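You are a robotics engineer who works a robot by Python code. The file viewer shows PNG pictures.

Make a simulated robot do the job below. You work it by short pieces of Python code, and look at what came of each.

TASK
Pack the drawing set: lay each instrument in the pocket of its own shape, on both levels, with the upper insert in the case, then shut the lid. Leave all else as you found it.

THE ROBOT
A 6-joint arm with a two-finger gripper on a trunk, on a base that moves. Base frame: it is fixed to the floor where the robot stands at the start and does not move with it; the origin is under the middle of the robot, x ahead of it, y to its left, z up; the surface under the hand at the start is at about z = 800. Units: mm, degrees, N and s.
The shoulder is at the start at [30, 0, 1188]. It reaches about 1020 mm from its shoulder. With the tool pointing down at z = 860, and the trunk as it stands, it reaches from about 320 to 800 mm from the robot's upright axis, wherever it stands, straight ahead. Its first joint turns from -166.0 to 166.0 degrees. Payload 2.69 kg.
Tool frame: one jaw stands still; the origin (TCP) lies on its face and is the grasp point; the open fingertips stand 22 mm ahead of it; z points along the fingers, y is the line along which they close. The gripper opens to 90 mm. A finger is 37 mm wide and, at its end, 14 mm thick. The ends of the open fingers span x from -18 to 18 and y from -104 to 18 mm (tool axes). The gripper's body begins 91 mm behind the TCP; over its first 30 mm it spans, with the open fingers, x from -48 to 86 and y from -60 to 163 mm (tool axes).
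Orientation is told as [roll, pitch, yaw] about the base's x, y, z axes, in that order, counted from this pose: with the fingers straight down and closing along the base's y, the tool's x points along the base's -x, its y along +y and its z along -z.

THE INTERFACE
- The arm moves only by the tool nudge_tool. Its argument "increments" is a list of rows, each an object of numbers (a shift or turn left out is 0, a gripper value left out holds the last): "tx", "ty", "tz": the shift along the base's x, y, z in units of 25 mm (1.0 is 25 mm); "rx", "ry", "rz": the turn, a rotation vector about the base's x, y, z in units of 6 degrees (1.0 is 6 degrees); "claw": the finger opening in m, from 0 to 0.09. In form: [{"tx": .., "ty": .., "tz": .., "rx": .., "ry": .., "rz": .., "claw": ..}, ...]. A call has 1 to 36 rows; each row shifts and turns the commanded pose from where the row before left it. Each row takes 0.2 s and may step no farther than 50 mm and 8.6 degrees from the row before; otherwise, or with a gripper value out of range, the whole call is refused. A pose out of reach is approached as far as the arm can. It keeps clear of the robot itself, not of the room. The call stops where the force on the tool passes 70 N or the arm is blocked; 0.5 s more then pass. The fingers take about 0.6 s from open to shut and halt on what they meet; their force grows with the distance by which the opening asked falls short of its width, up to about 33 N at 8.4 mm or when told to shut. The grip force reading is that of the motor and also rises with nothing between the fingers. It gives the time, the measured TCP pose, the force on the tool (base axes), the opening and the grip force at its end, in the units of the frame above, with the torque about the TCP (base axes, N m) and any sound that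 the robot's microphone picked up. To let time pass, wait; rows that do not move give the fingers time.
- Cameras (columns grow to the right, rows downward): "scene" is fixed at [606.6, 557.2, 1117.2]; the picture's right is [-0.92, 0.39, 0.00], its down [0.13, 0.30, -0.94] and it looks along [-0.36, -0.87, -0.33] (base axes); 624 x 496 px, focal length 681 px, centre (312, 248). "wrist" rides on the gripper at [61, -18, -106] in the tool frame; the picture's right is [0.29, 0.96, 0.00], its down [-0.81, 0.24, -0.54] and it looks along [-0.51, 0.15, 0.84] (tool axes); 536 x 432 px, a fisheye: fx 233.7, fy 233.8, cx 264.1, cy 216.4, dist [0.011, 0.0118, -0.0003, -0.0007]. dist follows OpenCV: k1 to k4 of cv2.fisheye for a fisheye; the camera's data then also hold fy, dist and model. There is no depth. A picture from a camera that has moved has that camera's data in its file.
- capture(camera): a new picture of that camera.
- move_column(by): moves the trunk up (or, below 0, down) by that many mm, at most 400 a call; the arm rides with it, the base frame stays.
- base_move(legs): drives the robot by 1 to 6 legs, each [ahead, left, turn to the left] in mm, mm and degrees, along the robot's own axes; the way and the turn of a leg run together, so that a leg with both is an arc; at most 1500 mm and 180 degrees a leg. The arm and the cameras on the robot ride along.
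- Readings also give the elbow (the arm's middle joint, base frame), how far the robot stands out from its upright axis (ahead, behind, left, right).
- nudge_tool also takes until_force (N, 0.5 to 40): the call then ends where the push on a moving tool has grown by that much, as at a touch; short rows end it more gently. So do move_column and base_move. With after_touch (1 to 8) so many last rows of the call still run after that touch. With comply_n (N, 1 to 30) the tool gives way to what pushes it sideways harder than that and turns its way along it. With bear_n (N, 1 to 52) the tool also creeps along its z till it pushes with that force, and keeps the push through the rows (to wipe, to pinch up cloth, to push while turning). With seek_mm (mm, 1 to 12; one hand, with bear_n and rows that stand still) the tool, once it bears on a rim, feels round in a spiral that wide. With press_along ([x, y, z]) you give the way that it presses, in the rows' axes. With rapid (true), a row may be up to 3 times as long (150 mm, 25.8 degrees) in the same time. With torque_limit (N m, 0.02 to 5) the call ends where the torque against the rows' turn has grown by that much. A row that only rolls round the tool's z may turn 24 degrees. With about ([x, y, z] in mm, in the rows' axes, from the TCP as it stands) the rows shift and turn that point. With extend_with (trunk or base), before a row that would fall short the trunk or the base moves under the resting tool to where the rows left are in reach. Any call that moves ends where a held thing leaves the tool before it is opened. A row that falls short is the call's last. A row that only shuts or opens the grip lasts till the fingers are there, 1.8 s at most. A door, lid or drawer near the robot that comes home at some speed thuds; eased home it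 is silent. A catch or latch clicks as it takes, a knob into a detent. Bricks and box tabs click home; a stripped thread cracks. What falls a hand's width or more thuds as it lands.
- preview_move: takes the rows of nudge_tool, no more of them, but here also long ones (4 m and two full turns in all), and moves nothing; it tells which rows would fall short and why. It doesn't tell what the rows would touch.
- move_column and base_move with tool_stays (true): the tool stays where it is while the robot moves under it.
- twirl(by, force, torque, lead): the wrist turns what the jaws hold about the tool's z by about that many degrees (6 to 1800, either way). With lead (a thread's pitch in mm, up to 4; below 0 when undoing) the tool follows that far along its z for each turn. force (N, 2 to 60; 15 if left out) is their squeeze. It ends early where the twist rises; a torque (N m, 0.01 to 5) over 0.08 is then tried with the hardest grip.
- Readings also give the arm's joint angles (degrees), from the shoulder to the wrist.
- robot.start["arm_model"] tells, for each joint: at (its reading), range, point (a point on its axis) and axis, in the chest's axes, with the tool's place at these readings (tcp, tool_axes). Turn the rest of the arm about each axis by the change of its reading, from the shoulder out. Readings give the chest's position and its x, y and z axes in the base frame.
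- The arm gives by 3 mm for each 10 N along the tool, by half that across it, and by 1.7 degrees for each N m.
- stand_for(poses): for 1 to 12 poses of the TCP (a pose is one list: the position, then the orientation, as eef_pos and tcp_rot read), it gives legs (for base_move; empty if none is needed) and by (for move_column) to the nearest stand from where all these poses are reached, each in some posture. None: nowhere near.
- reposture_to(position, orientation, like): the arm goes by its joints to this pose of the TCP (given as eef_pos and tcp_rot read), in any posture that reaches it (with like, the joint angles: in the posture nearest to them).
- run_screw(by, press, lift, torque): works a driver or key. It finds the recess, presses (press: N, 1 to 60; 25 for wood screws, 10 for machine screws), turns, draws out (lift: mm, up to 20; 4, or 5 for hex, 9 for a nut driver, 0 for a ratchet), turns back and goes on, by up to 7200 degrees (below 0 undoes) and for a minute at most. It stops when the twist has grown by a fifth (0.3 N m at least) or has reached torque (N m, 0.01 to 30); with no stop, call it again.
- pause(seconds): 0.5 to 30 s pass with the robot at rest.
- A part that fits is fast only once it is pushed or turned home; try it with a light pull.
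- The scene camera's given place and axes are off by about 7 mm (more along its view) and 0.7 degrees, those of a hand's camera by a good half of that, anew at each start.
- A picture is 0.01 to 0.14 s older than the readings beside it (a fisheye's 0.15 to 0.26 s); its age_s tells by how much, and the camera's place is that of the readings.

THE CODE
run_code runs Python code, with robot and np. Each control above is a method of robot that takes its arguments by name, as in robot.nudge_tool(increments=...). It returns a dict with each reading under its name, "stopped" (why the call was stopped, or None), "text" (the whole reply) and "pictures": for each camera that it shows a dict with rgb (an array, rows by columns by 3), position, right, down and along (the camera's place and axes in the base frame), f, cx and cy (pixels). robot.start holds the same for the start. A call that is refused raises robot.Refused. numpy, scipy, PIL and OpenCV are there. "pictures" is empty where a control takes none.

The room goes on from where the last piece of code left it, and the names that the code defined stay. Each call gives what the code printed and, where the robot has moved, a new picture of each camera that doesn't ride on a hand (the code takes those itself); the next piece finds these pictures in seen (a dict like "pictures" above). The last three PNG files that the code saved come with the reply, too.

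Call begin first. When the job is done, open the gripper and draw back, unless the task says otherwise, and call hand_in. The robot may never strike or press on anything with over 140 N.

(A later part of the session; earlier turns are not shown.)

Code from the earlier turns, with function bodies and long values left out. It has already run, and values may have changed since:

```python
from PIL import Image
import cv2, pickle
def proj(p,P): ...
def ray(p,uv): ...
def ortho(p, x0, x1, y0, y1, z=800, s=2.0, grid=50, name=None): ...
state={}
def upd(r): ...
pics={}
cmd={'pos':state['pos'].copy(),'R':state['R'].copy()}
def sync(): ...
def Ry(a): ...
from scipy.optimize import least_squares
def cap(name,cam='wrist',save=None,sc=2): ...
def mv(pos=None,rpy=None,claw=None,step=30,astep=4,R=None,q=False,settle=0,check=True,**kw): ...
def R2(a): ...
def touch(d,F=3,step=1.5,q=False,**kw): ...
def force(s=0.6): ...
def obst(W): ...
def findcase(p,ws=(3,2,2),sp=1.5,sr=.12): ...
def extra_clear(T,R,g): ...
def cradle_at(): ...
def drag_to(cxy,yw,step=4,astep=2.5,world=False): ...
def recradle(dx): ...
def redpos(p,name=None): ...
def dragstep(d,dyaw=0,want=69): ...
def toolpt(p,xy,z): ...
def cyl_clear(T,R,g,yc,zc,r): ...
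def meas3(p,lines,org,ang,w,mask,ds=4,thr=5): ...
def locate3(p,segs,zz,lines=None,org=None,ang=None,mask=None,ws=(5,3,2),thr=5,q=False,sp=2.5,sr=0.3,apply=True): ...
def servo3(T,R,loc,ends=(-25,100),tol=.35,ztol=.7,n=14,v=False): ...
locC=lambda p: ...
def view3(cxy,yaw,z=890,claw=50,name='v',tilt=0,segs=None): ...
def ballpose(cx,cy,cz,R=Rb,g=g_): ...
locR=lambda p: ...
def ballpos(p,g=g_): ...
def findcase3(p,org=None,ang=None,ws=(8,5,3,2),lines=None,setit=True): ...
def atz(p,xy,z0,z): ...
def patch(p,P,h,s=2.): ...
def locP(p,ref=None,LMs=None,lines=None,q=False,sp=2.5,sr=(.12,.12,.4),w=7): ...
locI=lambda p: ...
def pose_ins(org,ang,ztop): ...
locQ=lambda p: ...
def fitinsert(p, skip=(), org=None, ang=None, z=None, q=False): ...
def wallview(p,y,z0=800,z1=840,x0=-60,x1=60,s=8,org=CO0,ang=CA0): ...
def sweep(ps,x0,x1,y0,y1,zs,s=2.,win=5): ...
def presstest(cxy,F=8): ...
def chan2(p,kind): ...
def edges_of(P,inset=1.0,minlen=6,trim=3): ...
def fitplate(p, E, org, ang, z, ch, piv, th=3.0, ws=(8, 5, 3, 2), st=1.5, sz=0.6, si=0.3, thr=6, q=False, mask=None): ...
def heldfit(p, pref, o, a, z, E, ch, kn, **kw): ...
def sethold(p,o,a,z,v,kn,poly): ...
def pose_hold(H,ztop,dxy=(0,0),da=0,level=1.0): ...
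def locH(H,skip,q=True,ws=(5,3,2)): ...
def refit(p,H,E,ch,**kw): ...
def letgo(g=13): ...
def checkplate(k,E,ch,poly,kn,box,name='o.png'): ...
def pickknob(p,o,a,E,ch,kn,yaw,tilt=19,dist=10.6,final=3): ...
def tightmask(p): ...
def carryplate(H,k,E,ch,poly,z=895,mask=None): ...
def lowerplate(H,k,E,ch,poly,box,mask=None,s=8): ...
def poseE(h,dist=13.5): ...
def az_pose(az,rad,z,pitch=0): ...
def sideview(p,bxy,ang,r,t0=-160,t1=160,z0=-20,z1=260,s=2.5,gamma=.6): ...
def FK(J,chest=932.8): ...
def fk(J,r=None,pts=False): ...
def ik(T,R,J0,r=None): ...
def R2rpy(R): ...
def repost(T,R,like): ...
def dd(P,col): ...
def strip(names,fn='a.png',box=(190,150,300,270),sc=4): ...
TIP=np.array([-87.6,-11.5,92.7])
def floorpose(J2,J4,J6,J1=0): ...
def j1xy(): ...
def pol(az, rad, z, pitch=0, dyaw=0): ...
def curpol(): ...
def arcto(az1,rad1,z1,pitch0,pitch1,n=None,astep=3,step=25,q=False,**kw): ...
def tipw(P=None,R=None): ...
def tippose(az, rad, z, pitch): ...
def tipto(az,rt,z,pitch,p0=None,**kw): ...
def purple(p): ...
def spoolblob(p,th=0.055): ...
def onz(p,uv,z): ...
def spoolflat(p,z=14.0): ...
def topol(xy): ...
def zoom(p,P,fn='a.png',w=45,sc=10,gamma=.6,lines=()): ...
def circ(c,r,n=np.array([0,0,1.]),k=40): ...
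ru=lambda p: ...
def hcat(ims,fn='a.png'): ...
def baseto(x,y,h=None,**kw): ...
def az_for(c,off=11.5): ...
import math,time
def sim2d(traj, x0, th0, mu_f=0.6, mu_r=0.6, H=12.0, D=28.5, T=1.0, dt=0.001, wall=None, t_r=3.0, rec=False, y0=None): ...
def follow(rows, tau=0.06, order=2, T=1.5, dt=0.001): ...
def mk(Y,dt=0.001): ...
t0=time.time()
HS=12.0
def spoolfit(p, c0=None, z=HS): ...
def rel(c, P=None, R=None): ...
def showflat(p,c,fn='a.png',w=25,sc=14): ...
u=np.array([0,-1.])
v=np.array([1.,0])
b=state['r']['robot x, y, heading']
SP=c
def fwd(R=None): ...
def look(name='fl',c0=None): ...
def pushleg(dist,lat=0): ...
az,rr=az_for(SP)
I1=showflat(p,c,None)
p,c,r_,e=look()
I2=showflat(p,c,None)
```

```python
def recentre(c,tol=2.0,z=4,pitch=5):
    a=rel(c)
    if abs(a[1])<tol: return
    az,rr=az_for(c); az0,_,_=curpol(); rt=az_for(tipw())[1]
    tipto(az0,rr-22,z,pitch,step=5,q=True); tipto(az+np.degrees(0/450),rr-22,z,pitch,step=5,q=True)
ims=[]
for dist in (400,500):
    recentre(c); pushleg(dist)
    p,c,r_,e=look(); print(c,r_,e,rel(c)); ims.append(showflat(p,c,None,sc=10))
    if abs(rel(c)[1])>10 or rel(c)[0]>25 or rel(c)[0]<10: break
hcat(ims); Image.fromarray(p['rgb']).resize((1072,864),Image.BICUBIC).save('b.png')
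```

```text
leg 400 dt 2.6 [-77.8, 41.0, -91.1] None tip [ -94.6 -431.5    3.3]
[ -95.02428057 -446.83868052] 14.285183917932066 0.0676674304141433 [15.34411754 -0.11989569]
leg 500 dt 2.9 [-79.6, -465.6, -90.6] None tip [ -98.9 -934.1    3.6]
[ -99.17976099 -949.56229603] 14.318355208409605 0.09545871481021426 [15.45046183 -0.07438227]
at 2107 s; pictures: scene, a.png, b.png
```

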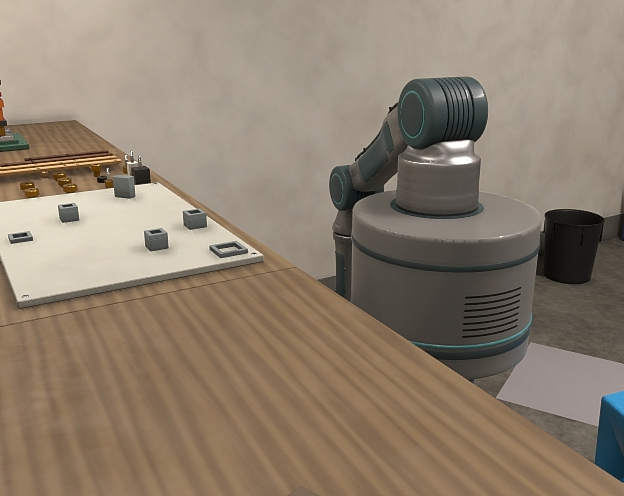

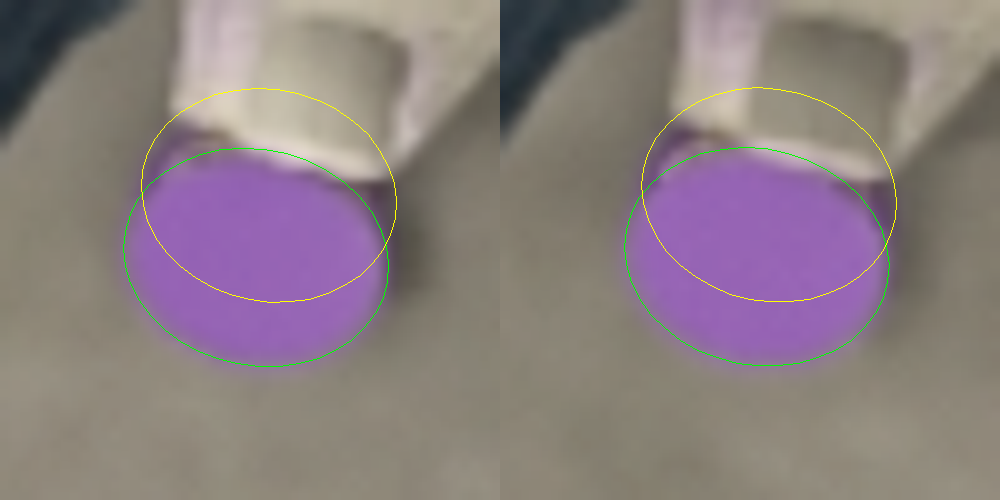

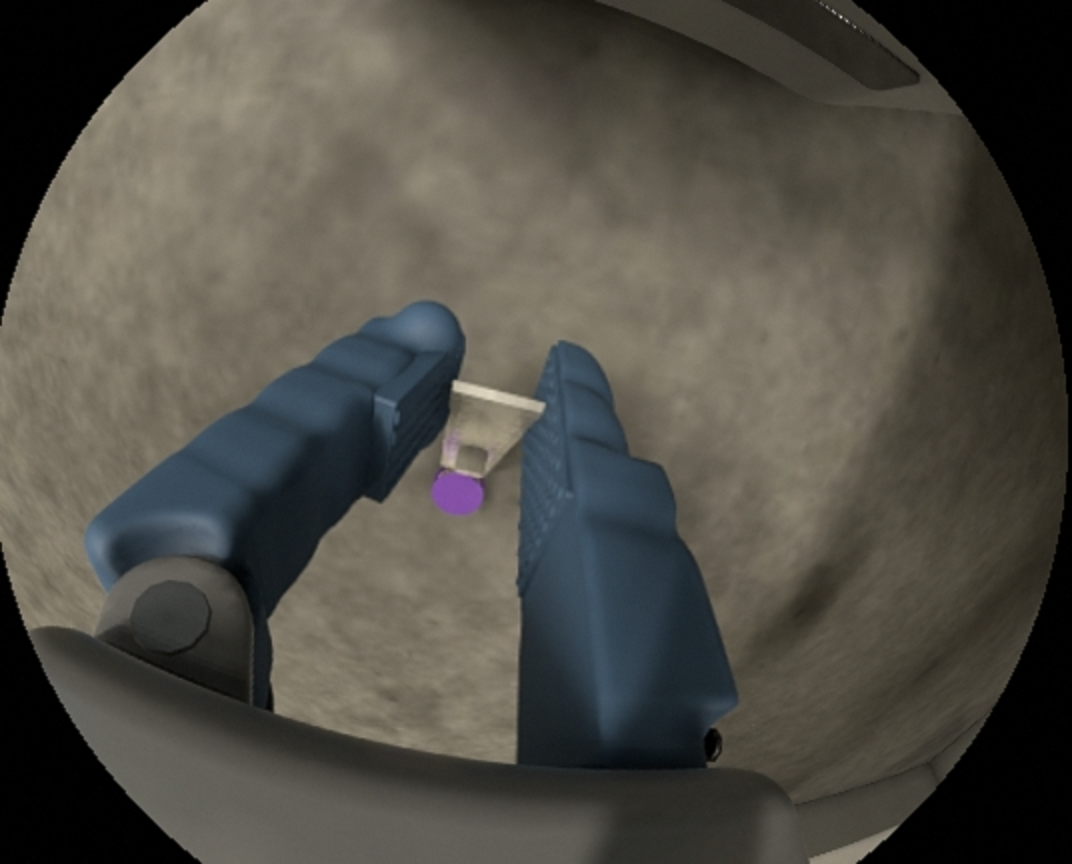

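```python
pushleg(280)
p,c,r_,e=look(); print(c,r_,e,rel(c)); SP=c
az,_,_=curpol(); rt=az_for(tipw())[1]
tipto(az,rt-20,10,5,step=8,q=True)
tipto(az,455,150,5,step=25)
p=cap('w1',save='a.png')
ortho(p,-500,500,-1800,-900,z=0,s=1,grid=100,name='b.png')
```

```text
leg 280 dt 2.0 [-83.9, -738.9, -90.5] None tip [ -101.3 -1213.4     3.4]
[ -101.15223109 -1228.6712884 ] 14.312828685489066 0.093220305467507 [15.28133389  0.25337008]
t 2111.8 pos [-88.8, -1147.0, 249.9] rot [-0.1, 5.1, -91.0] err [ 0.  -0.3 -0.1] F [0.0, 1.2, 0.2] J [-0.2, 94.2, 0.0, 92.9, 0.6, -2.2, 0.0] gap 22.9 stopped None
at 2112 s; pictures: scene, a.png, b.png
```

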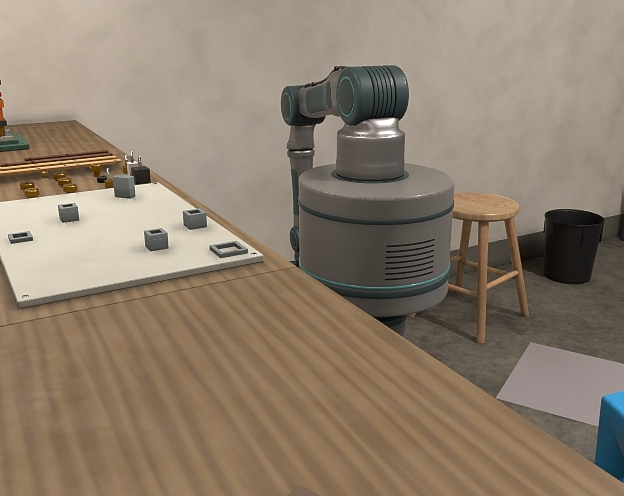

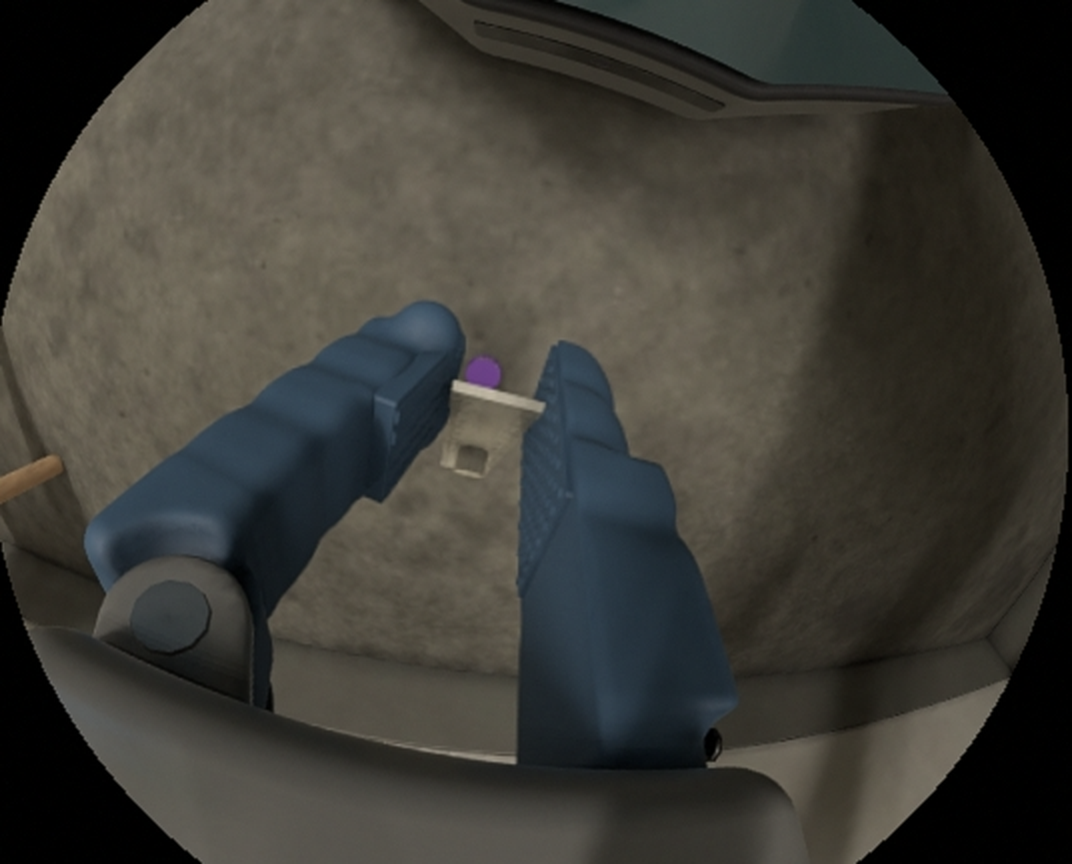

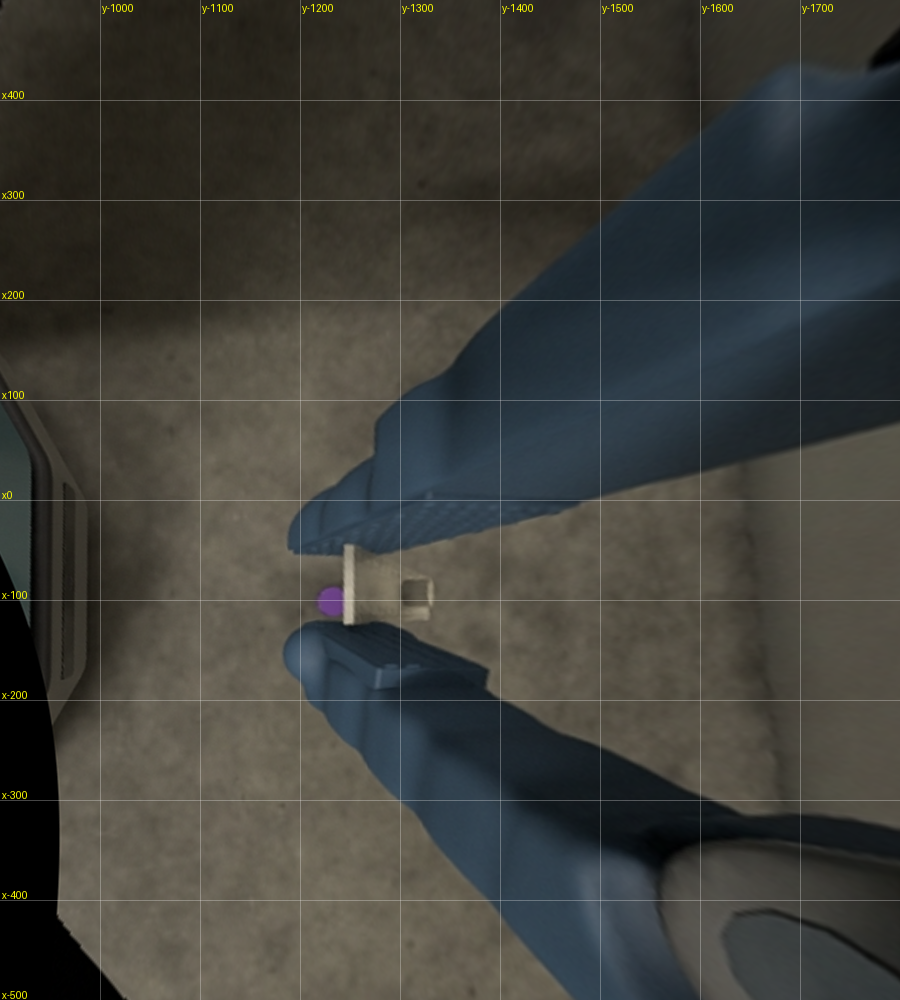

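```python
WA=-83.3; uW=np.array([np.cos(np.radians(WA)),np.sin(np.radians(WA))]); vW=np.array([-uW[1],uW[0]]); WD=np.array([0,-1646])@uW
tipto(curpol()[0],430,25,5,step=25)
b=state['r']['robot x, y, heading']; r=upd(robot.base_move(legs=[[0,0,WA-b[2]]])); sync()
baseto(*(SP-(452+27.7)*uW+10*vW))
az,rr=az_for(SP); tipto(az,rr-35,20,5,step=10)
p,c,r_,e=look(); print(c,r_,e,rel(c)); SP=c
az,rr=az_for(SP); print(az,rr)
tipto(az,rr-22,4,5,step=5); tipto(az,rr-13,4,5,step=2)
p,c,r_,e=look(); print(c,r_,e,rel(c),tipw()); I1=showflat(p,c,None)
tipto(az,rr-7,13,5,step=2)
p2=cap('hk1'); print(tipw()); I2=showflat(p2,c+6*uW,None); hcat([I1,I2])
```

```text
t 2113.5 pos [-86.2, -1123.6, 122.8] rot [-0.1, 5.0, -90.9] err [ 2.2 -1.7 -2.2] F [0.3, 0.0, 0.1] J [-0.3, 113.3, 0.0, 70.5, 0.0, 1.1, 0.7] gap 22.9 stopped None
base [-148.1, -753.4, -83.4] tcp [-96.9, -1131.4, 122.3] [-0.1, 5.1, -83.7] None
t 2116.6 pos [-104.8, -1112.7, 120.0] rot [0.0, 5.1, -83.6] err [-2.2  1.2  0. ] F [-0.3, 0.2, -0.1] J [0.4, 113.5, 0.0, 73.0, 0.1, -1.5, -0.2] gap 22.9 stopped None
[ -102.74600532 -1227.09099227] 14.242345865700138 0.04848791233323822 [34.89435895  0.79015226]
-83.69684617784267 446.9344458159244
t 2117.8 pos [-102.6, -1124.5, 106.2] rot [0.0, 5.1, -83.7] err [-0.2  0.8  2.2] F [-0.2, -0.3, 0.1] J [0.4, 116.2, 0.0, 67.1, 0.8, 1.6, -0.8] gap 22.9 stopped None
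t 2119.4 pos [-102.4, -1134.6, 105.2] rot [0.1, 5.1, -83.7] err [-1.  -0.4  1.2] F [-1.1, 0.5, -0.7] J [0.5, 116.2, 0.0, 65.5, 0.9, 3.2, -1.0] gap 22.9 stopped None
[ -100.89964349 -1230.39294615] 14.334868587590746 0.10424014339924834 [16.36780474  2.32025287] [ -104.99950936 -1214.37796238     5.06000165]
t 2121.1 pos [-103.3, -1141.2, 114.3] rot [0.1, 5.1, -83.7] err [-2.5 -0.9  1.3] F [0.6, -0.7, 0.1] J [0.6, 114.8, 0.0, 66.8, 0.6, 3.3, -0.8] gap 22.9 stopped None
[ -105.89950936 -1220.97796238    14.16000165]
at 2121 s; pictures: scene, a.png
```

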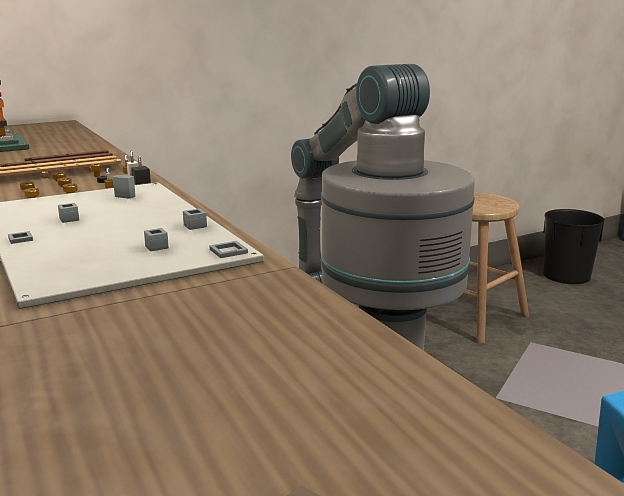

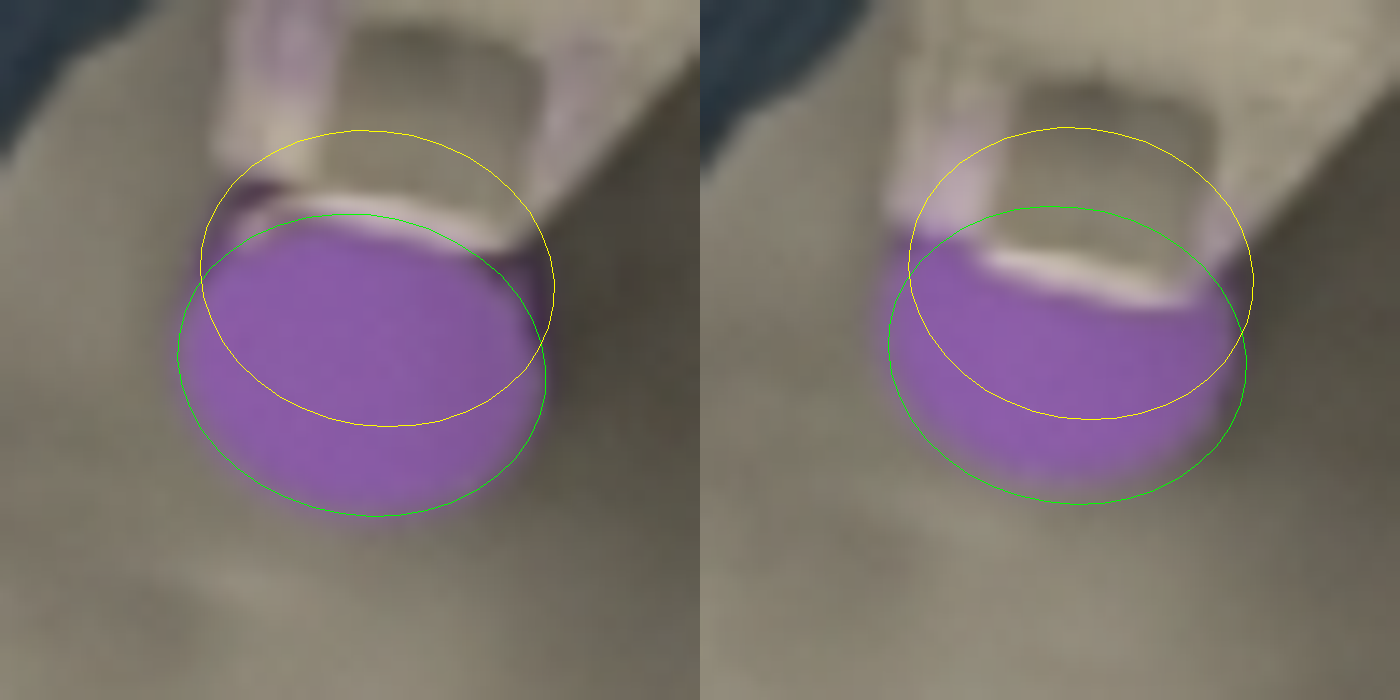

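```python
tipto(az,rr-30,14,5,step=8,q=True)
p,c,r_,e=look(); print(c,r_,e,rel(c)); SP=c
az,rr=az_for(SP); print(az,rr)
tipto(az,rr-21,3,5,step=5,q=True); tipto(az,rr-12,3,5,step=2,q=True)
ims=[]
for k,(dr,zz) in enumerate([(-6,6),(0,9),(6,12),(10,15)]):
    tipto(az,rr+dr,zz,5,step=2,q=True); p=cap('hk%d'%k); c,r_,e=spoolfit(p); print(k,tipw().round(1),rel(c).round(1),round(r_,2),round(e,2)); ims.append(showflat(p,tipw()[:2]+16.4*uW,None,w=20,sc=9))
hcat(ims)
```

```text
[ -102.43422336 -1232.20037652] 14.277222699893265 0.08201578127906171 [35.04420586  2.09301187]
-83.72866677026481 452.0536301498921
0 [ -105.4 -1226.1     7.3] [16.9  3.2] 14.33 0.13
1 [ -104.8 -1232.9     9.4] [17.3  2.8] 14.34 0.13
2 [ -101.4 -1238.8    13.3] [13.2  2.4] 14.31 0.1
3 [ -101.8 -1241.6    14.1] [7.9 2. ] 15.04 0.16
at 2129 s; pictures: scene, a.png
```

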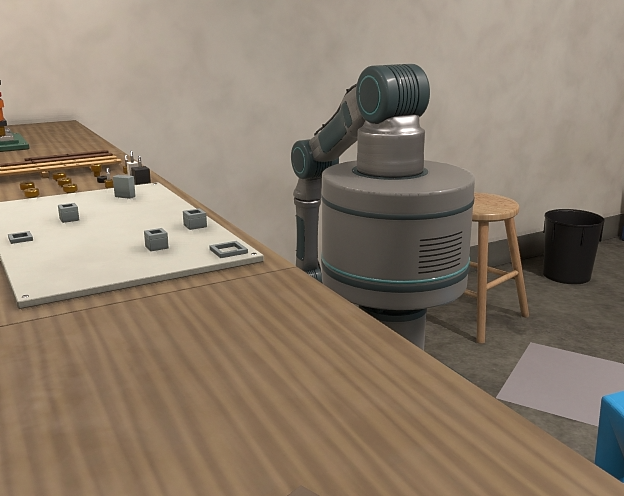

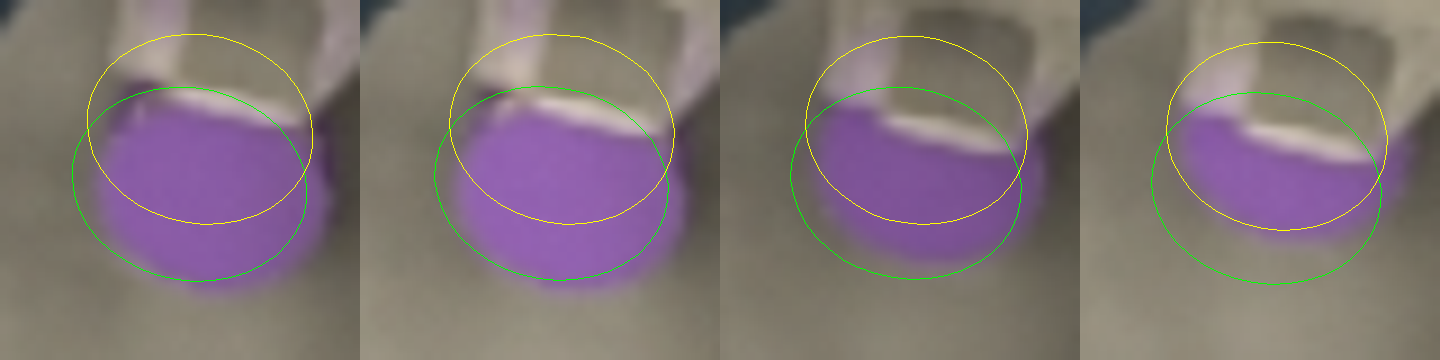

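```python
def sim2c(traj,x0,th0,mu_f=0.6,mu_r=0.6,H=12.,D=28.5,T=1.0,dt=0.001,wall=None,t_r=3.0,rec=False,M=300.,wn=33.,mu_w=None):
    # as sim2d, with the tip on a heavy spring mount
    I=(D/2)**2/4+H*H/12; g=9810.; mu_w=mu_f if mu_w is None else mu_w
    C=[(-D/2,-H/2),(D/2,-H/2),(D/2,H/2),(-D/2,H/2)]
    th=th0; c,s=math.cos(th),math.sin(th)
    x=x0; y=-min(a*s+b*c for a,b in C); vx=vy=w=0.; out=[]; ex_=ez_=evx=evz=0.; Fmax=0; warm={}
    for k in range(int(T/dt)):
        t=k*dt; px,pz,sl=traj(t); qx,qz,s2=traj(t+dt); rvx,rvz,rw=(qx-px)/dt,(qz-pz)/dt,-(s2-sl)/dt
        px+=ex_; pz+=ez_
        evx+=dt*(-wn*wn*ex_-1.6*wn*evx); evz+=dt*(-wn*wn*ez_-1.6*wn*evz)
        dx,dz=math.cos(sl),-math.sin(sl); nx,nz=math.sin(sl),math.cos(sl)
        c,s=math.cos(th),math.sin(th); K=[]
        P=[(x+a*c-b*s,y+a*s+b*c) for a,b in C]
        for i,(ax,az) in enumerate(P):
            if az<1: K.append([ax,az,0.,1.,az,0.,0.,mu_f,0,(0,i)])
            if wall is not None and wall-ax<1: K.append([ax,az,-1.,0.,wall-ax,0.,0.,mu_w,0,(1,i)])
            l=(ax-px)*dx+(az-pz)*dz; h=(ax-px)*nx+(az-pz)*nz
            ux,uz=rvx-rw*(az-pz),rvz+rw*(ax-px)
            if -120<l<1 and -1<h<t_r+1:
                if l<=0 and h-t_r>l: K.append([ax,az,nx,nz,h-t_r,ux,uz,mu_r,1,(2,i)])
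                elif 0<=h<=t_r: K.append([ax,az,dx,dz,l,ux,uz,mu_r,1,(3,i)])
        for hh in (t_r,0):
            ex,ez=px+hh*nx,pz+hh*nz; a=(ex-x)*c+(ez-y)*s; b=-(ex-x)*s+(ez-y)*c
            da,db=abs(a)-D/2,abs(b)-H/2; ux,uz=rvx-rw*(ez-pz),rvz+rw*(ex-px)
            if da<1 and db<1 and min(da,db)<0:
                if da>db: sg=-math.copysign(1,a); K.append([ex,ez,sg*c,sg*s,da,ux,uz,mu_r,1,(4,hh)])
                else: sg=-math.copysign(1,b); K.append([ex,ez,-sg*s,sg*c,db,ux,uz,mu_r,1,(5,hh)])
        vy-=g*dt; L=[list(warm.get(kk[9],(0.,0.))) for kk in K]
        for kk,ll in zip(K,L):
            ax,az,mx,mz=kk[:4]; fx,fz=ll[0]*mx-ll[1]*mz,ll[0]*mz+ll[1]*mx
            vx+=fx; vy+=fz; w+=((ax-x)*fz-(az-y)*fx)/I
            if kk[8]: evx-=fx/M; evz-=fz/M
        for it in range(20):
            for kk,ll in zip(K,L):
                ax,az,mx,mz,gap,ux,uz,mu,isr,_=kk; rx,rz=ax-x,az-y; im=isr/M
                jn=rx*mz-rz*mx; vn=(vx-ux-isr*evx)*mx+(vy-uz-isr*evz)*mz+w*jn
                tgt=-gap/dt if gap>0 else -0.1*gap/dt
                dl=max(0,ll[0]+(tgt-vn)/(1+im+jn*jn/I))-ll[0]; ll[0]+=dl; vx+=dl*mx; vy+=dl*mz; w+=dl*jn/I; evx-=dl*mx*im; evz-=dl*mz*im
                tx,tz=-mz,mx; jt=rx*tz-rz*tx; vt=(vx-ux-isr*evx)*tx+(vy-uz-isr*evz)*tz+w*jt
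                dl=min(max(ll[1]-vt/(1+im+jt*jt/I),-mu*ll[0]),mu*ll[0])-ll[1]; ll[1]+=dl; vx+=dl*tx; vy+=dl*tz; w+=dl*jt/I; evx-=dl*tx*im; evz-=dl*tz*im
        warm={kk[9]:ll for kk,ll in zip(K,L)}
        x+=vx*dt; y+=vy*dt; th+=w*dt; ex_+=evx*dt; ez_+=evz*dt; Fmax=max(Fmax,math.hypot(ex_,ez_))
        if rec: out.append((t,x,y,th,px,pz,sl))
    l=(x-px)*dx+(y-pz)*dz; h=(x-px)*nx+(y-pz)*nz-t_r
    res=dict(x=x,y=y,th=math.degrees(th),l=l,h=h,defl=Fmax,dx=x-px)
    return (res,np.array(out)) if rec else res
t0=time.time()
S=np.radians(47)
paths={'A':[(0,14),(0,11.3),(-4,11.3),(-8,9),(-11,5),(-12,2)],
       'B':[(0,14),(0,11.3),(-4,11),(-7,8),(-8,4),(-8,1)],
       'C':[(0,14),(0,11.3),(-5,10.5),(-10,6),(-13,1),(-13,1)],
       'D':[(0,14),(0,11.0),(-5,9.5),(-8,5),(-9,1),(-9,1)]}
for nm,pa in paths.items():
    Y=follow([(a,b,S) for a,b in pa],T=1.8)
    for a in (1,2.5,4):
        o=[]
        for mf,mr in ((0.6,0.35),(0.6,0.6),(1.0,0.45),(1.0,0.6),(1,1)):
            r=sim2c(mk(Y),14.25-a,0,mf,mr,T=1.6); o.append('%4.0f dx%4.0f d%3.1f'%(r['th'],r['dx'],r['defl']))
        print(nm,a,' | '.join(o))
print(time.time()-t0)
```

```text
A 1    0 dx  25 d0.5 |    0 dx  25 d0.5 |   -0 dx  25 d0.5 |   -0 dx  25 d0.5 |   -0 dx  25 d0.5
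A 2.5    0 dx  23 d0.8 |    0 dx  23 d1.1 |    0 dx  23 d0.8 |    0 dx  23 d0.8 |    0 dx  23 d0.8
A 4    0 dx  20 d2.2 |    0 dx  20 d2.3 |    0 dx  21 d1.8 |   -0 dx  21 d1.7 |   -0 dx  21 d1.7
B 1    0 dx  21 d0.8 |    0 dx  21 d0.8 |   -0 dx  21 d0.6 |   -0 dx  21 d0.6 |   -0 dx  21 d0.6
B 2.5    0 dx  18 d1.4 |    0 dx  18 d1.4 |    0 dx  19 d1.0 |    0 dx  19 d1.0 |    0 dx  19 d1.0
B 4   -0 dx  10 d12.3 |    3 dx   9 d12.7 |    2 dx   9 d12.5 |    3 dx   8 d12.8 |   -1 dx   8 d12.7
C 1    0 dx  26 d0.7 |    0 dx  26 d0.7 |    0 dx  26 d0.7 |    0 dx  26 d0.7 |    0 dx  26 d0.7
C 2.5    0 dx  23 d2.0 |    0 dx  23 d2.0 |    0 dx  24 d1.3 |    0 dx  24 d1.3 |    0 dx  24 d1.3
C 4   -2 dx  10 d12.2 |    0 dx  18 d6.0 |    0 dx  21 d2.9 |    0 dx  21 d2.9 |   -0 dx  20 d3.8
D 1    0 dx  22 d1.4 |    0 dx  22 d1.4 |    0 dx  22 d1.4 |   -0 dx  22 d1.4 |    0 dx  22 d1.4
D 2.5   -0 dx  17 d5.0 |   -0 dx  17 d5.0 |    0 dx  19 d2.4 |    0 dx  19 d2.4 |   -1 dx  14 d11.5
D 4   -1 dx  10 d12.3 |    2 dx   9 d12.7 |   -1 dx   9 d12.6 |   -0 dx   8 d13.0 |   -0 dx   8 d13.0
17.53860330581665
at 2129 s; pictures: none, as the robot has not moved
```

```python
Y=follow([(a,b,S) for a,b in paths['A']],T=1.8)
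r,o=sim2c(mk(Y),14.25-2.5,0,.6,.6,T=1.6,rec=True)
for q in o[200:1200:60]: print('%.2f x%.1f y%.1f th%.0f tip %.1f %.1f'%(q[0],q[1],q[2],np.degrees(q[3]),q[4],q[5]))
paths={'A':[(0,14),(0,11.3),(-5,11.3),(-9,10),(-13,7),(-15,3)],
       'B':[(0,14),(0,11.),(-6,10.5),(-12,8),(-16,3),(-16,1)],
       'C':[(0,14),(0,10.5),(-8,10),(-16,5),(-18,1),(-18,1)],
       'D':[(0,14),(0,11.0),(-14,8),(-20,1),(-20,1),(-20,1)]}
for nm,pa in paths.items():
    Y=follow([(a,b,S) for a,b in pa],T=1.8)
    for a in (1,2.5,4):
        o=[]
        for mf,mr in ((0.6,0.35),(0.6,0.6),(1.0,0.45),(1.0,0.6),(1,1)):
            r,oo=sim2c(mk(Y),14.25-a,0,mf,mr,T=1.6,rec=True); o.append('%4.0f/%3.0f dx%3.0f d%3.1f'%(r['th'],np.degrees(oo[:,3].max()),r['dx'],r['defl']))
        print(nm,a,' | '.join(o))
```

```text
0.20 x11.8 y6.0 th0 tip -0.0 12.2
0.26 x11.6 y6.0 th0 tip -0.5 12.1
0.32 x11.5 y6.0 th0 tip -1.2 12.1
0.38 x11.2 y6.0 th0 tip -2.3 12.1
0.44 x10.9 y6.1 th1 tip -3.4 11.9
0.50 x10.5 y6.0 th0 tip -4.6 11.6
0.56 x10.5 y6.0 th0 tip -5.9 10.3
0.62 x10.5 y6.0 th0 tip -7.0 9.5
0.68 x10.5 y6.0 th0 tip -8.1 8.5
0.74 x10.5 y6.0 th0 tip -9.0 7.5
0.80 x10.5 y6.0 th0 tip -9.9 6.4
0.86 x10.5 y6.0 th0 tip -10.6 5.3
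0.92 x10.5 y6.0 th0 tip -11.1 4.3
0.98 x10.5 y6.0 th0 tip -11.5 3.3
1.04 x10.5 y6.0 th0 tip -11.8 2.7
1.10 x10.5 y6.0 th0 tip -11.9 2.3
1.16 x10.5 y6.0 th0 tip -11.9 2.1
A 1    0/  2 dx 28 d0.5 |    0/  2 dx 28 d0.5 |    0/  2 dx 28 d0.5 |    0/  2 dx 28 d0.5 |    0/  2 dx 28 d0.5
A 2.5    0/  3 dx 26 d0.8 |    0/  3 dx 26 d0.8 |   -0/  3 dx 27 d0.7 |   -0/  3 dx 26 d0.7 |   -0/  3 dx 27 d0.7
A 4    0/  3 dx 24 d1.1 |    0/  3 dx 24 d1.1 |    0/  3 dx 25 d0.9 |   -0/  3 dx 25 d0.9 |   -0/  3 dx 25 d0.9
B 1    0/  3 dx 28 d1.1 |    0/  3 dx 28 d1.1 |    0/  2 dx 29 d0.8 |    0/  2 dx 29 d0.8 |   -0/  2 dx 29 d0.8
B 2.5    0/  3 dx 26 d1.4 |    0/  3 dx 26 d1.4 |    0/  3 dx 27 d1.3 |    0/  3 dx 27 d1.3 |    0/  4 dx 27 d1.3
B 4    0/  4 dx 23 d2.2 |    0/  4 dx 23 d2.3 |   -0/  4 dx 25 d1.8 |   -0/  4 dx 25 d1.9 |    0/  4 dx 25 d1.8
C 1    0/  3 dx 30 d1.4 |    0/  3 dx 30 d1.4 |    0/  3 dx 31 d1.1 |    0/  3 dx 31 d1.1 |   -0/  3 dx 31 d1.1
C 2.5   -0/  5 dx 28 d1.8 |    0/  5 dx 28 d1.8 |   -0/  5 dx 29 d1.8 |   -0/  5 dx 29 d1.8 |   -0/  5 dx 29 d1.8
C 4    0/  6 dx 25 d2.7 |    0/  6 dx 25 d2.7 |   -0/  4 dx 26 d2.0 |   -0/  4 dx 26 d2.0 |    0/  4 dx 26 d2.1
D 1    0/  6 dx 32 d1.3 |    0/  6 dx 32 d1.3 |    0/  3 dx 33 d0.7 |    0/  3 dx 33 d0.7 |    0/  3 dx 33 d0.7
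D 2.5    0/  8 dx 29 d2.1 |    0/  8 dx 29 d2.1 |    0/  5 dx 31 d1.5 |    0/  5 dx 31 d1.5 |   -0/  5 dx 31 d1.5
D 4    0/ 13 dx 24 d3.5 |   90/ 91 dx  9 d4.1 |    0/  7 dx 28 d2.5 |   -0/  7 dx 28 d2.5 |    0/  8 dx 29 d2.5
at 2129 s; pictures: none, as the robot has not moved
```

```python
Y=follow([(a,b,S) for a,b in paths['A']],T=1.8)
r,o=sim2c(mk(Y),14.25-2.5,0,.6,.6,T=1.6,rec=True,M=4,wn=280,dt=0.001)
for q in o[200:1300:60]: print('%.2f x%.1f y%.1f th%.0f tip %.1f %.1f'%(q[0],q[1],q[2],np.degrees(q[3]),q[4],q[5]))
for nm,pa in paths.items():
    Y=follow([(a,b,S) for a,b in pa],T=1.8)
    for a in (1,2.5,4):
        o=[]
        for mf,mr in ((0.6,0.35),(0.6,0.6),(1.0,0.45),(1.0,0.6),(1,1)):
            r,oo=sim2c(mk(Y),14.25-a,0,mf,mr,T=1.6,rec=True,M=4,wn=280); o.append('%4.0f/%3.0f dx%3.0f d%3.1f'%(r['th'],np.degrees(oo[:,3].max()),r['dx'],r['defl']))
        print(nm,a,' | '.join(o))
```

```text
0.20 x11.8 y6.0 th0 tip -0.0 12.2
0.26 x11.5 y6.5 th2 tip -0.6 12.1
0.32 x11.0 y7.6 th6 tip -1.5 12.2
0.38 x10.0 y9.1 th13 tip -3.0 12.2
0.44 x8.9 y10.5 th20 tip -4.4 12.1
0.50 x7.6 y11.7 th26 tip -5.7 11.8
0.56 x6.2 y12.8 th33 tip -7.1 11.3
0.62 x4.8 y13.6 th39 tip -8.2 10.8
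0.68 x3.3 y14.3 th45 tip -9.5 10.2
0.74 x1.6 y14.9 th52 tip -10.8 9.6
0.80 x-0.1 y15.4 th62 tip -11.8 8.3
0.86 x-1.8 y15.4 th70 tip -12.6 7.0
0.92 x-3.2 y15.3 th76 tip -13.4 5.9
0.98 x-4.8 y14.9 th83 tip -14.1 4.7
1.04 x-5.9 y14.5 th87 tip -14.5 3.9
1.10 x-6.6 y14.2 th90 tip -14.8 3.4
1.16 x-6.6 y14.2 th90 tip -14.9 3.2
1.22 x-6.6 y14.2 th90 tip -15.0 3.1
1.28 x-6.6 y14.2 th90 tip -15.0 3.0
A 1    0/ 27 dx 28 d0.5 |    0/ 29 dx 28 d0.5 |   -0/ 28 dx 28 d0.5 |   -0/ 29 dx 28 d0.5 |   -0/ 30 dx 28 d0.5
A 2.5    0/ 43 dx 27 d0.8 |   90/ 90 dx  8 d0.9 |   88/ 88 dx  8 d1.1 |   90/ 90 dx  8 d1.3 |   90/ 90 dx  8 d1.3
A 4   90/ 90 dx  8 d1.4 |   90/ 91 dx 12 d2.5 |   90/ 90 dx  8 d2.5 |   90/ 90 dx 10 d3.2 |   90/ 90 dx 10 d3.3
B 1    0/ 44 dx 29 d1.0 |    0/ 44 dx 29 d1.0 |    0/ 44 dx 29 d1.0 |    0/ 44 dx 29 d1.0 |    0/ 45 dx 29 d1.0
B 2.5   90/ 90 dx  9 d1.4 |   90/ 90 dx  9 d1.5 |   90/ 90 dx  9 d1.5 |   90/ 90 dx  9 d1.5 |   90/ 90 dx  9 d1.5
B 4   90/ 91 dx  9 d2.1 |   90/ 91 dx 14 d2.8 |   90/ 90 dx  9 d2.3 |   90/ 90 dx 10 d3.1 |   90/ 90 dx 10 d3.1
C 1    0/ 45 dx 31 d1.3 |    0/ 60 dx 31 d1.3 |    0/ 58 dx 31 d1.3 |    0/ 60 dx 31 d1.3 |   -0/ 61 dx 31 d1.3
C 2.5    0/ 65 dx 31 d1.7 |   90/ 91 dx 12 d1.7 |   90/ 91 dx 10 d1.7 |   90/ 90 dx 10 d1.7 |   90/ 91 dx 10 d1.7
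C 4   90/ 91 dx 10 d2.3 |   90/ 92 dx 15 d2.8 |   90/ 91 dx 10 d2.5 |   90/ 91 dx 11 d2.8 |   90/ 91 dx 11 d2.8
D 1    0/ 46 dx 33 d1.2 |    0/ 47 dx 33 d1.2 |    0/ 46 dx 33 d1.2 |    0/ 47 dx 33 d1.2 |    0/ 47 dx 33 d1.2
D 2.5    0/ 44 dx 32 d1.8 |   90/ 92 dx 13 d1.8 |   90/ 99 dx 11 d1.8 |   90/ 92 dx 12 d1.8 |   90/ 92 dx 12 d1.8
D 4   90/ 98 dx 11 d2.3 |   90/ 93 dx 16 d2.6 |   90/ 93 dx 11 d2.5 |   90/ 92 dx 12 d2.6 |   90/ 92 dx 12 d2.6
at 2129 s; pictures: none, as the robot has not moved
```

```python
az,_,_=curpol(); rt=az_for(tipw())[1]
tipto(az,rt-22,18,4,step=8,q=True)
p,c,r_,e=look(); print(c,r_,e,rel(c),topol(c)); SP=c
def cpol():
    # commanded tip: azimuth of the arm's plane, radius, height
    az,rad,z=curpol(); t=tipw(cmd['pos'],cmd['R']); u=np.array([np.cos(np.radians(az)),np.sin(np.radians(az))]); return az,(t[:2]-j1xy())@u,t[2]
def tipstep(df=0,dl=0,dz=0,**kw):
    f,l=fwd(); kw.setdefault('step',4); kw.setdefault('settle',1); return mv(cmd['pos']+np.r_[f*df+l*dl,dz],q=True,check=False,**kw)
a=rel(c); tipstep(a[0]-24,a[1],-2)
p,c,r_,e=look(); a=rel(c); print(a,tipw())
tipstep(a[0]-11.0,a[1],0)
r=touch([0,0,-7],F=0.8,step=0.5)
F,Tq=force(0.8); print(F,Tq,state['r'].get('mean force'),tipw(),cpol())
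p=cap('pf0'); c,r_,e=spoolfit(p,c,z=tipw()[2]); print('on top',rel(c),r_,e)
zoom(p,np.r_[c,tipw()[2]],w=22,sc=16,gamma=.8,lines=[(circ(np.r_[c,tipw()[2]],14.25),(0,255,0))]+ru(p))
```

```text
[  -98.73642724 -1248.51389376] 14.244336549886171 0.12846183840245534 [30.30190017  2.02591577] (np.float64(-84.90409088601696), np.float64(468.6879350677312))
[26.1719591   0.91449512] [ -103.42743779 -1224.32666416    16.8740633 ]
touch [-96.9, -1160.4, 109.2] [0.0, 4.0, -83.6] F [-0.2, 0.3, 1.1] gap 22.9 stopped stopped in row 14: the force on the tool
[ 0.4 -0.5  1.1] [-0.06  0.01  0.01] [-0.07, 0.09, 0.79] [  -99.30824438 -1242.09777727    10.61514544] (np.float64(-83.28495560286711), np.float64(460.75620905208797), np.float64(10.615145440928913))
on top [ 8.36848545 -0.28678155] 14.685158315857764 0.21655194796073787
at 2137 s; pictures: scene, a.png
```

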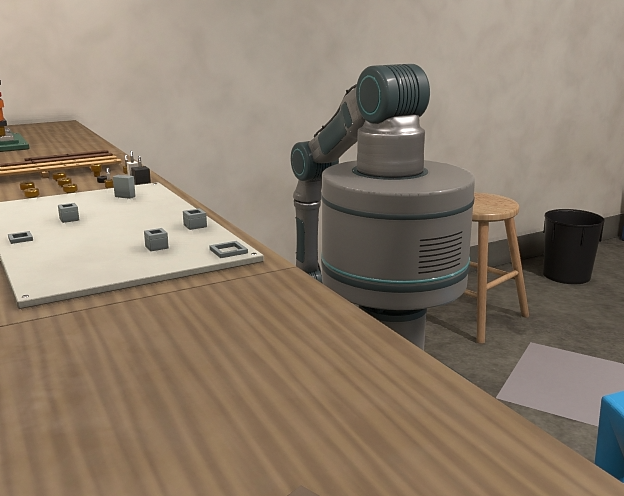

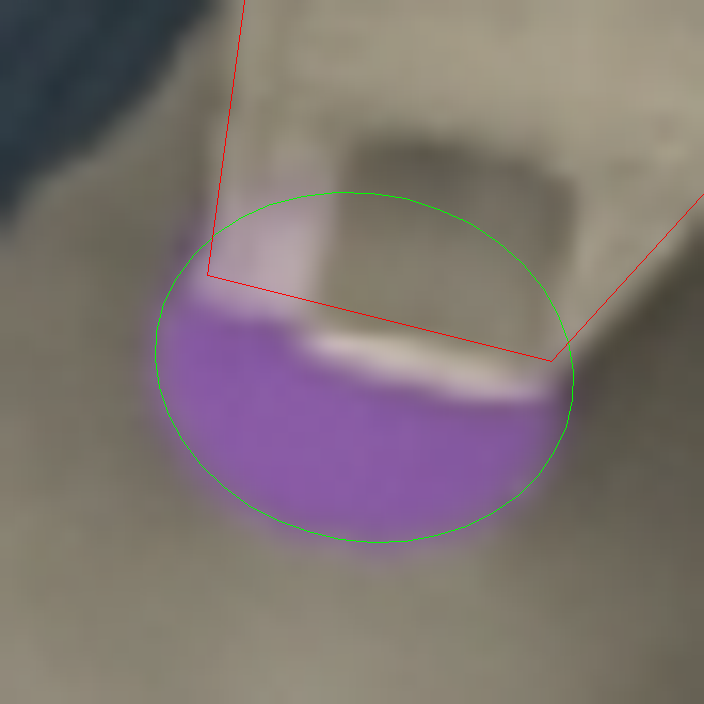

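```python
HS=11.0
def cylpose(pv,th,psi):
    # pv: pivot (near bottom edge) on the floor; th: tilt of the top face toward the robot; psi: heading
    f=np.array([np.cos(np.radians(psi)),np.sin(np.radians(psi)),0]); z=np.array([0,0,1.]); t=np.radians(th)
    e=f*np.cos(t)+z*np.sin(t); n=-f*np.sin(t)+z*np.cos(t); b=np.r_[pv,0]+14.25*e
    return b,b+HS*n,n
def tipzoom(p,lines=(),w=22,sc=8,gamma=.8):
    return zoom(p,p['tcp']+p['R']@(TIP+[-8,0,-5]),w=w,sc=sc,fn=None,gamma=gamma,lines=lines)
ims=[tipzoom(pics['pf0'])]
for k,(df,dz) in enumerate([(-2.5,-0.5),(-2.5,0),(-2.5,-0.3)]):
    tipstep(df,0,dz,step=1); F,Tq=force(0.6); p=cap('pf%d'%(k+1)); print(k,cpol(),tipw().round(1),state['r'].get('mean force'),Tq); ims.append(tipzoom(p))
hcat(ims)
```

```text
0 (np.float64(-83.28202741176604), np.float64(458.2556642373169), np.float64(10.115145440928913)) [  -99.9 -1237.9    10.1] [-0.16, 0.39, 0.67] [-0.08  0.    0.02]
1 (np.float64(-83.27906017172553), np.float64(455.7551119418193), np.float64(10.115145440928913)) [  -99.8 -1236.1    10. ] [-0.16, -0.26, 0.57] [-0.07 -0.01  0.01]
2 (np.float64(-83.276053096412), np.float64(453.25455201059003), np.float64(9.815145440928916)) [ -100.  -1234.     11.6] [0.07, -0.14, 0.74] [-0.09  0.    0.03]
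at 2142 s; pictures: scene, a.png
```

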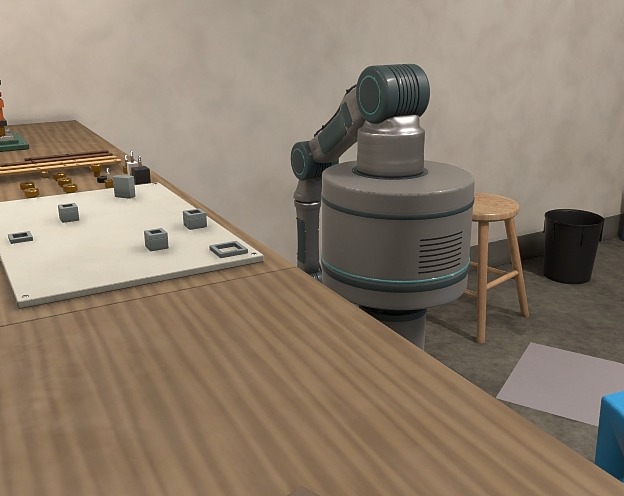

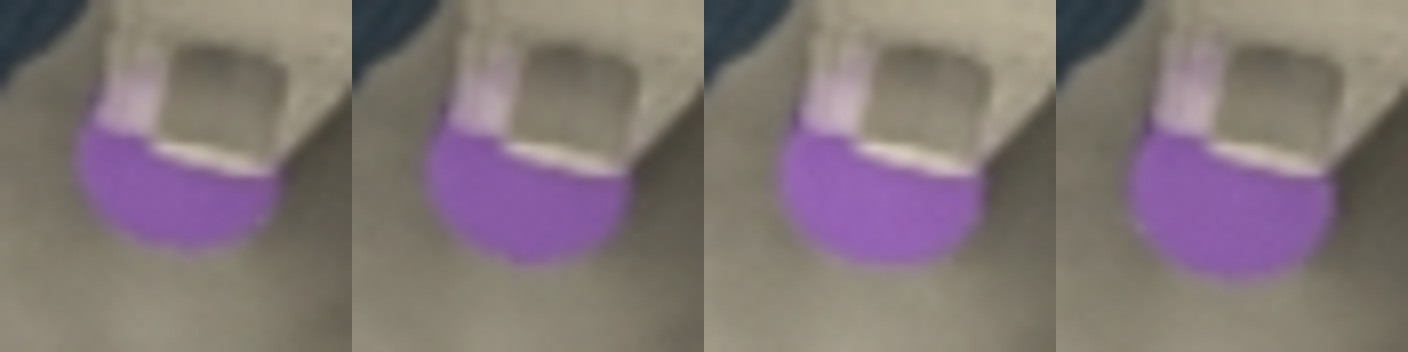

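```python
def edgepts(p,arc=(-115,115)):
    f=purple(p).astype(np.float32); m=spoolblob(p); m2=m&(f>0.7*np.percentile(f[m],80)); v,u=np.nonzero(m2); c=np.array([u.mean(),v.mean()])
    E=[]; rs=np.arange(0,24,.2)
    for a in np.radians(np.arange(arc[0],arc[1]+1,6)+103):
        uv=(c+rs[:,None]*[np.cos(a),np.sin(a)]).astype(np.float32); g=cv2.remap(f,uv[None,:,0],uv[None,:,1],cv2.INTER_LINEAR)[0]
        hi=np.percentile(f[m2],60); lo=g[-10:].mean(); k=np.nonzero(g<(hi+lo)/2)[0]
        if len(k) and k[0]>0:
            q=uv[k[0]]
            if q[1]>234.5+(q[0]-220)*0.27 or q[0]<218 or q[0]>246: E.append(q)
    return np.array(E)
def fittilt(p,x0,fixpsi=True,th=None):
    E=edgepts(p); d=ray(p,E); cam=np.array(p['position']); psi=np.degrees(np.arctan2(*fwd(p['R'])[0][::-1]))
    def res(x):
        b,tc,n=cylpose(x[:2],x[2] if th is None else th,psi if fixpsi else x[3]); W=cam+d*(((tc-cam)@n)/(d@n))[:,None]
        return np.r_[np.linalg.norm(W-tc,axis=1)-14.3,(x[3]-psi)*0.02]
    so=least_squares(res,np.r_[x0,psi],loss='soft_l1',f_scale=.3); return so.x,np.abs(so.fun[:-1]).mean(),E
ims=[]
for k in range(4):
    p=pics['pf%d'%k]; t=tipw(p['tcp'],p['R'])
    x,e,E=fittilt(p,np.r_[t[:2]-5*uW,10]); x0,e0,_=fittilt(p,np.r_[t[:2]-5*uW,0],th=0)
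    print(k,'pivot rel',rel(x[:2],p['tcp'],p['R']).round(1),'tilt %.0f'%x[2],'e %.2f'%e,'| flat',rel(x0[:2],p['tcp'],p['R']).round(1),'e %.2f'%e0,'tipz %.1f'%t[2])
    b,tc,n=cylpose(x[:2],x[2],x[3]); ims.append(tipzoom(p,[(circ(tc,14.25,n),(0,255,0))]))
hcat(ims)
```

```text
0 pivot rel [-5.3 -0.5] tilt -2 e 0.12 | flat [-5.7 -0.6] e 0.13 tipz 10.6
1 pivot rel [-4.3 -0.5] tilt 3 e 0.13 | flat [-3.7 -0.4] e 0.13 tipz 10.1
2 pivot rel [-3.1 -0.3] tilt -0 e 0.12 | flat [-3.1 -0.3] e 0.11 tipz 10.0
3 pivot rel [-0.4 -0.1] tilt 7 e 0.08 | flat [ 0.5 -0.1] e 0.13 tipz 11.6
at 2142 s; pictures: a.png
```

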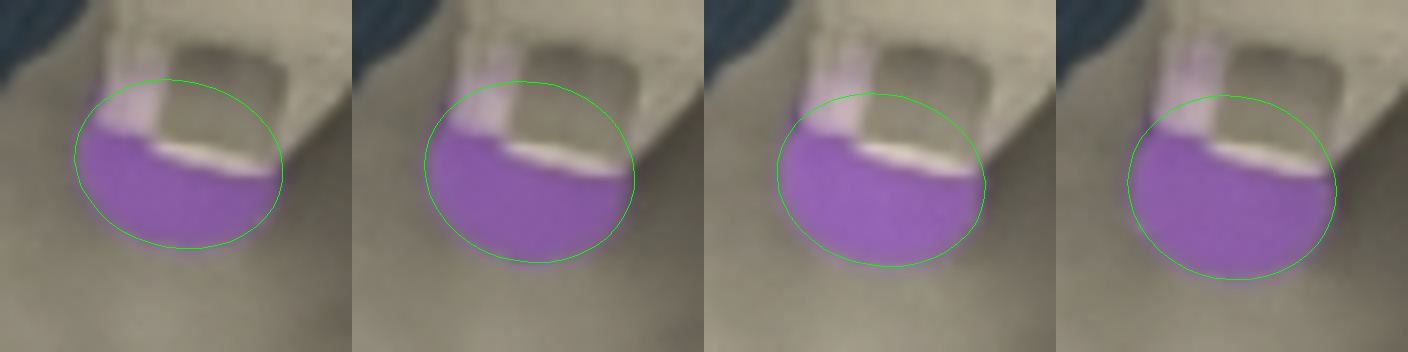

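```python
def report(p):
    t=tipw(p['tcp'],p['R'])
    x,e,E=fittilt(p,np.r_[t[:2]+2*uW,15]); x0,e0,_=fittilt(p,np.r_[t[:2],0],th=0)
    print('   pivot rel',rel(x[:2],p['tcp'],p['R']).round(1),'tilt %.0f'%x[2],'e %.2f'%e,'| flat',rel(x0[:2],p['tcp'],p['R']).round(1),'e %.2f'%e0,'tipz %.1f'%t[2])
    b,tc,n=cylpose(x[:2],x[2],x[3]); return tipzoom(p,[(circ(tc,14.25,n),(0,255,0))]),x
ims=[]
for k,(df,dz) in enumerate([(-1.5,-0.7),(-2,-0.3),(-2,-0.5)]):
    tipstep(df,0,dz,step=1); F,Tq=force(0.6); p=cap('pg%d'%k); print(k,np.round(cpol(),1),tipw().round(1),state['r'].get('mean force'),Tq); ims.append(report(p)[0])
hcat(ims)
```

```text
0 [-83.3 451.8   9.1] [ -101.5 -1232.2    10.2] [0.49, 0.34, 1.81] [-0.15 -0.06 -0.01]
   pivot rel [ 0.3 -0.3] tilt 11 e 0.08 | flat [ 1.7 -0.2] e 0.22 tipz 10.2
1 [-83.3 449.9   8.8] [ -101.3 -1232.      9.7] [-0.6, 0.18, 3.33] [-0.3   0.06 -0.02]
   pivot rel [ 1. -0.] tilt 14 e 0.11 | flat [2.7 0.1] e 0.30 tipz 9.7
2 [-83.3 447.8   8.3] [ -101.7 -1228.5     7.8] [0.6, 2.33, 5.26] [-0.01  0.01 -0.02]
   pivot rel [3.6 0.3] tilt 28 e 0.16 | flat [4.9 0.5] e 0.53 tipz 7.8
at 2146 s; pictures: scene, a.png
```

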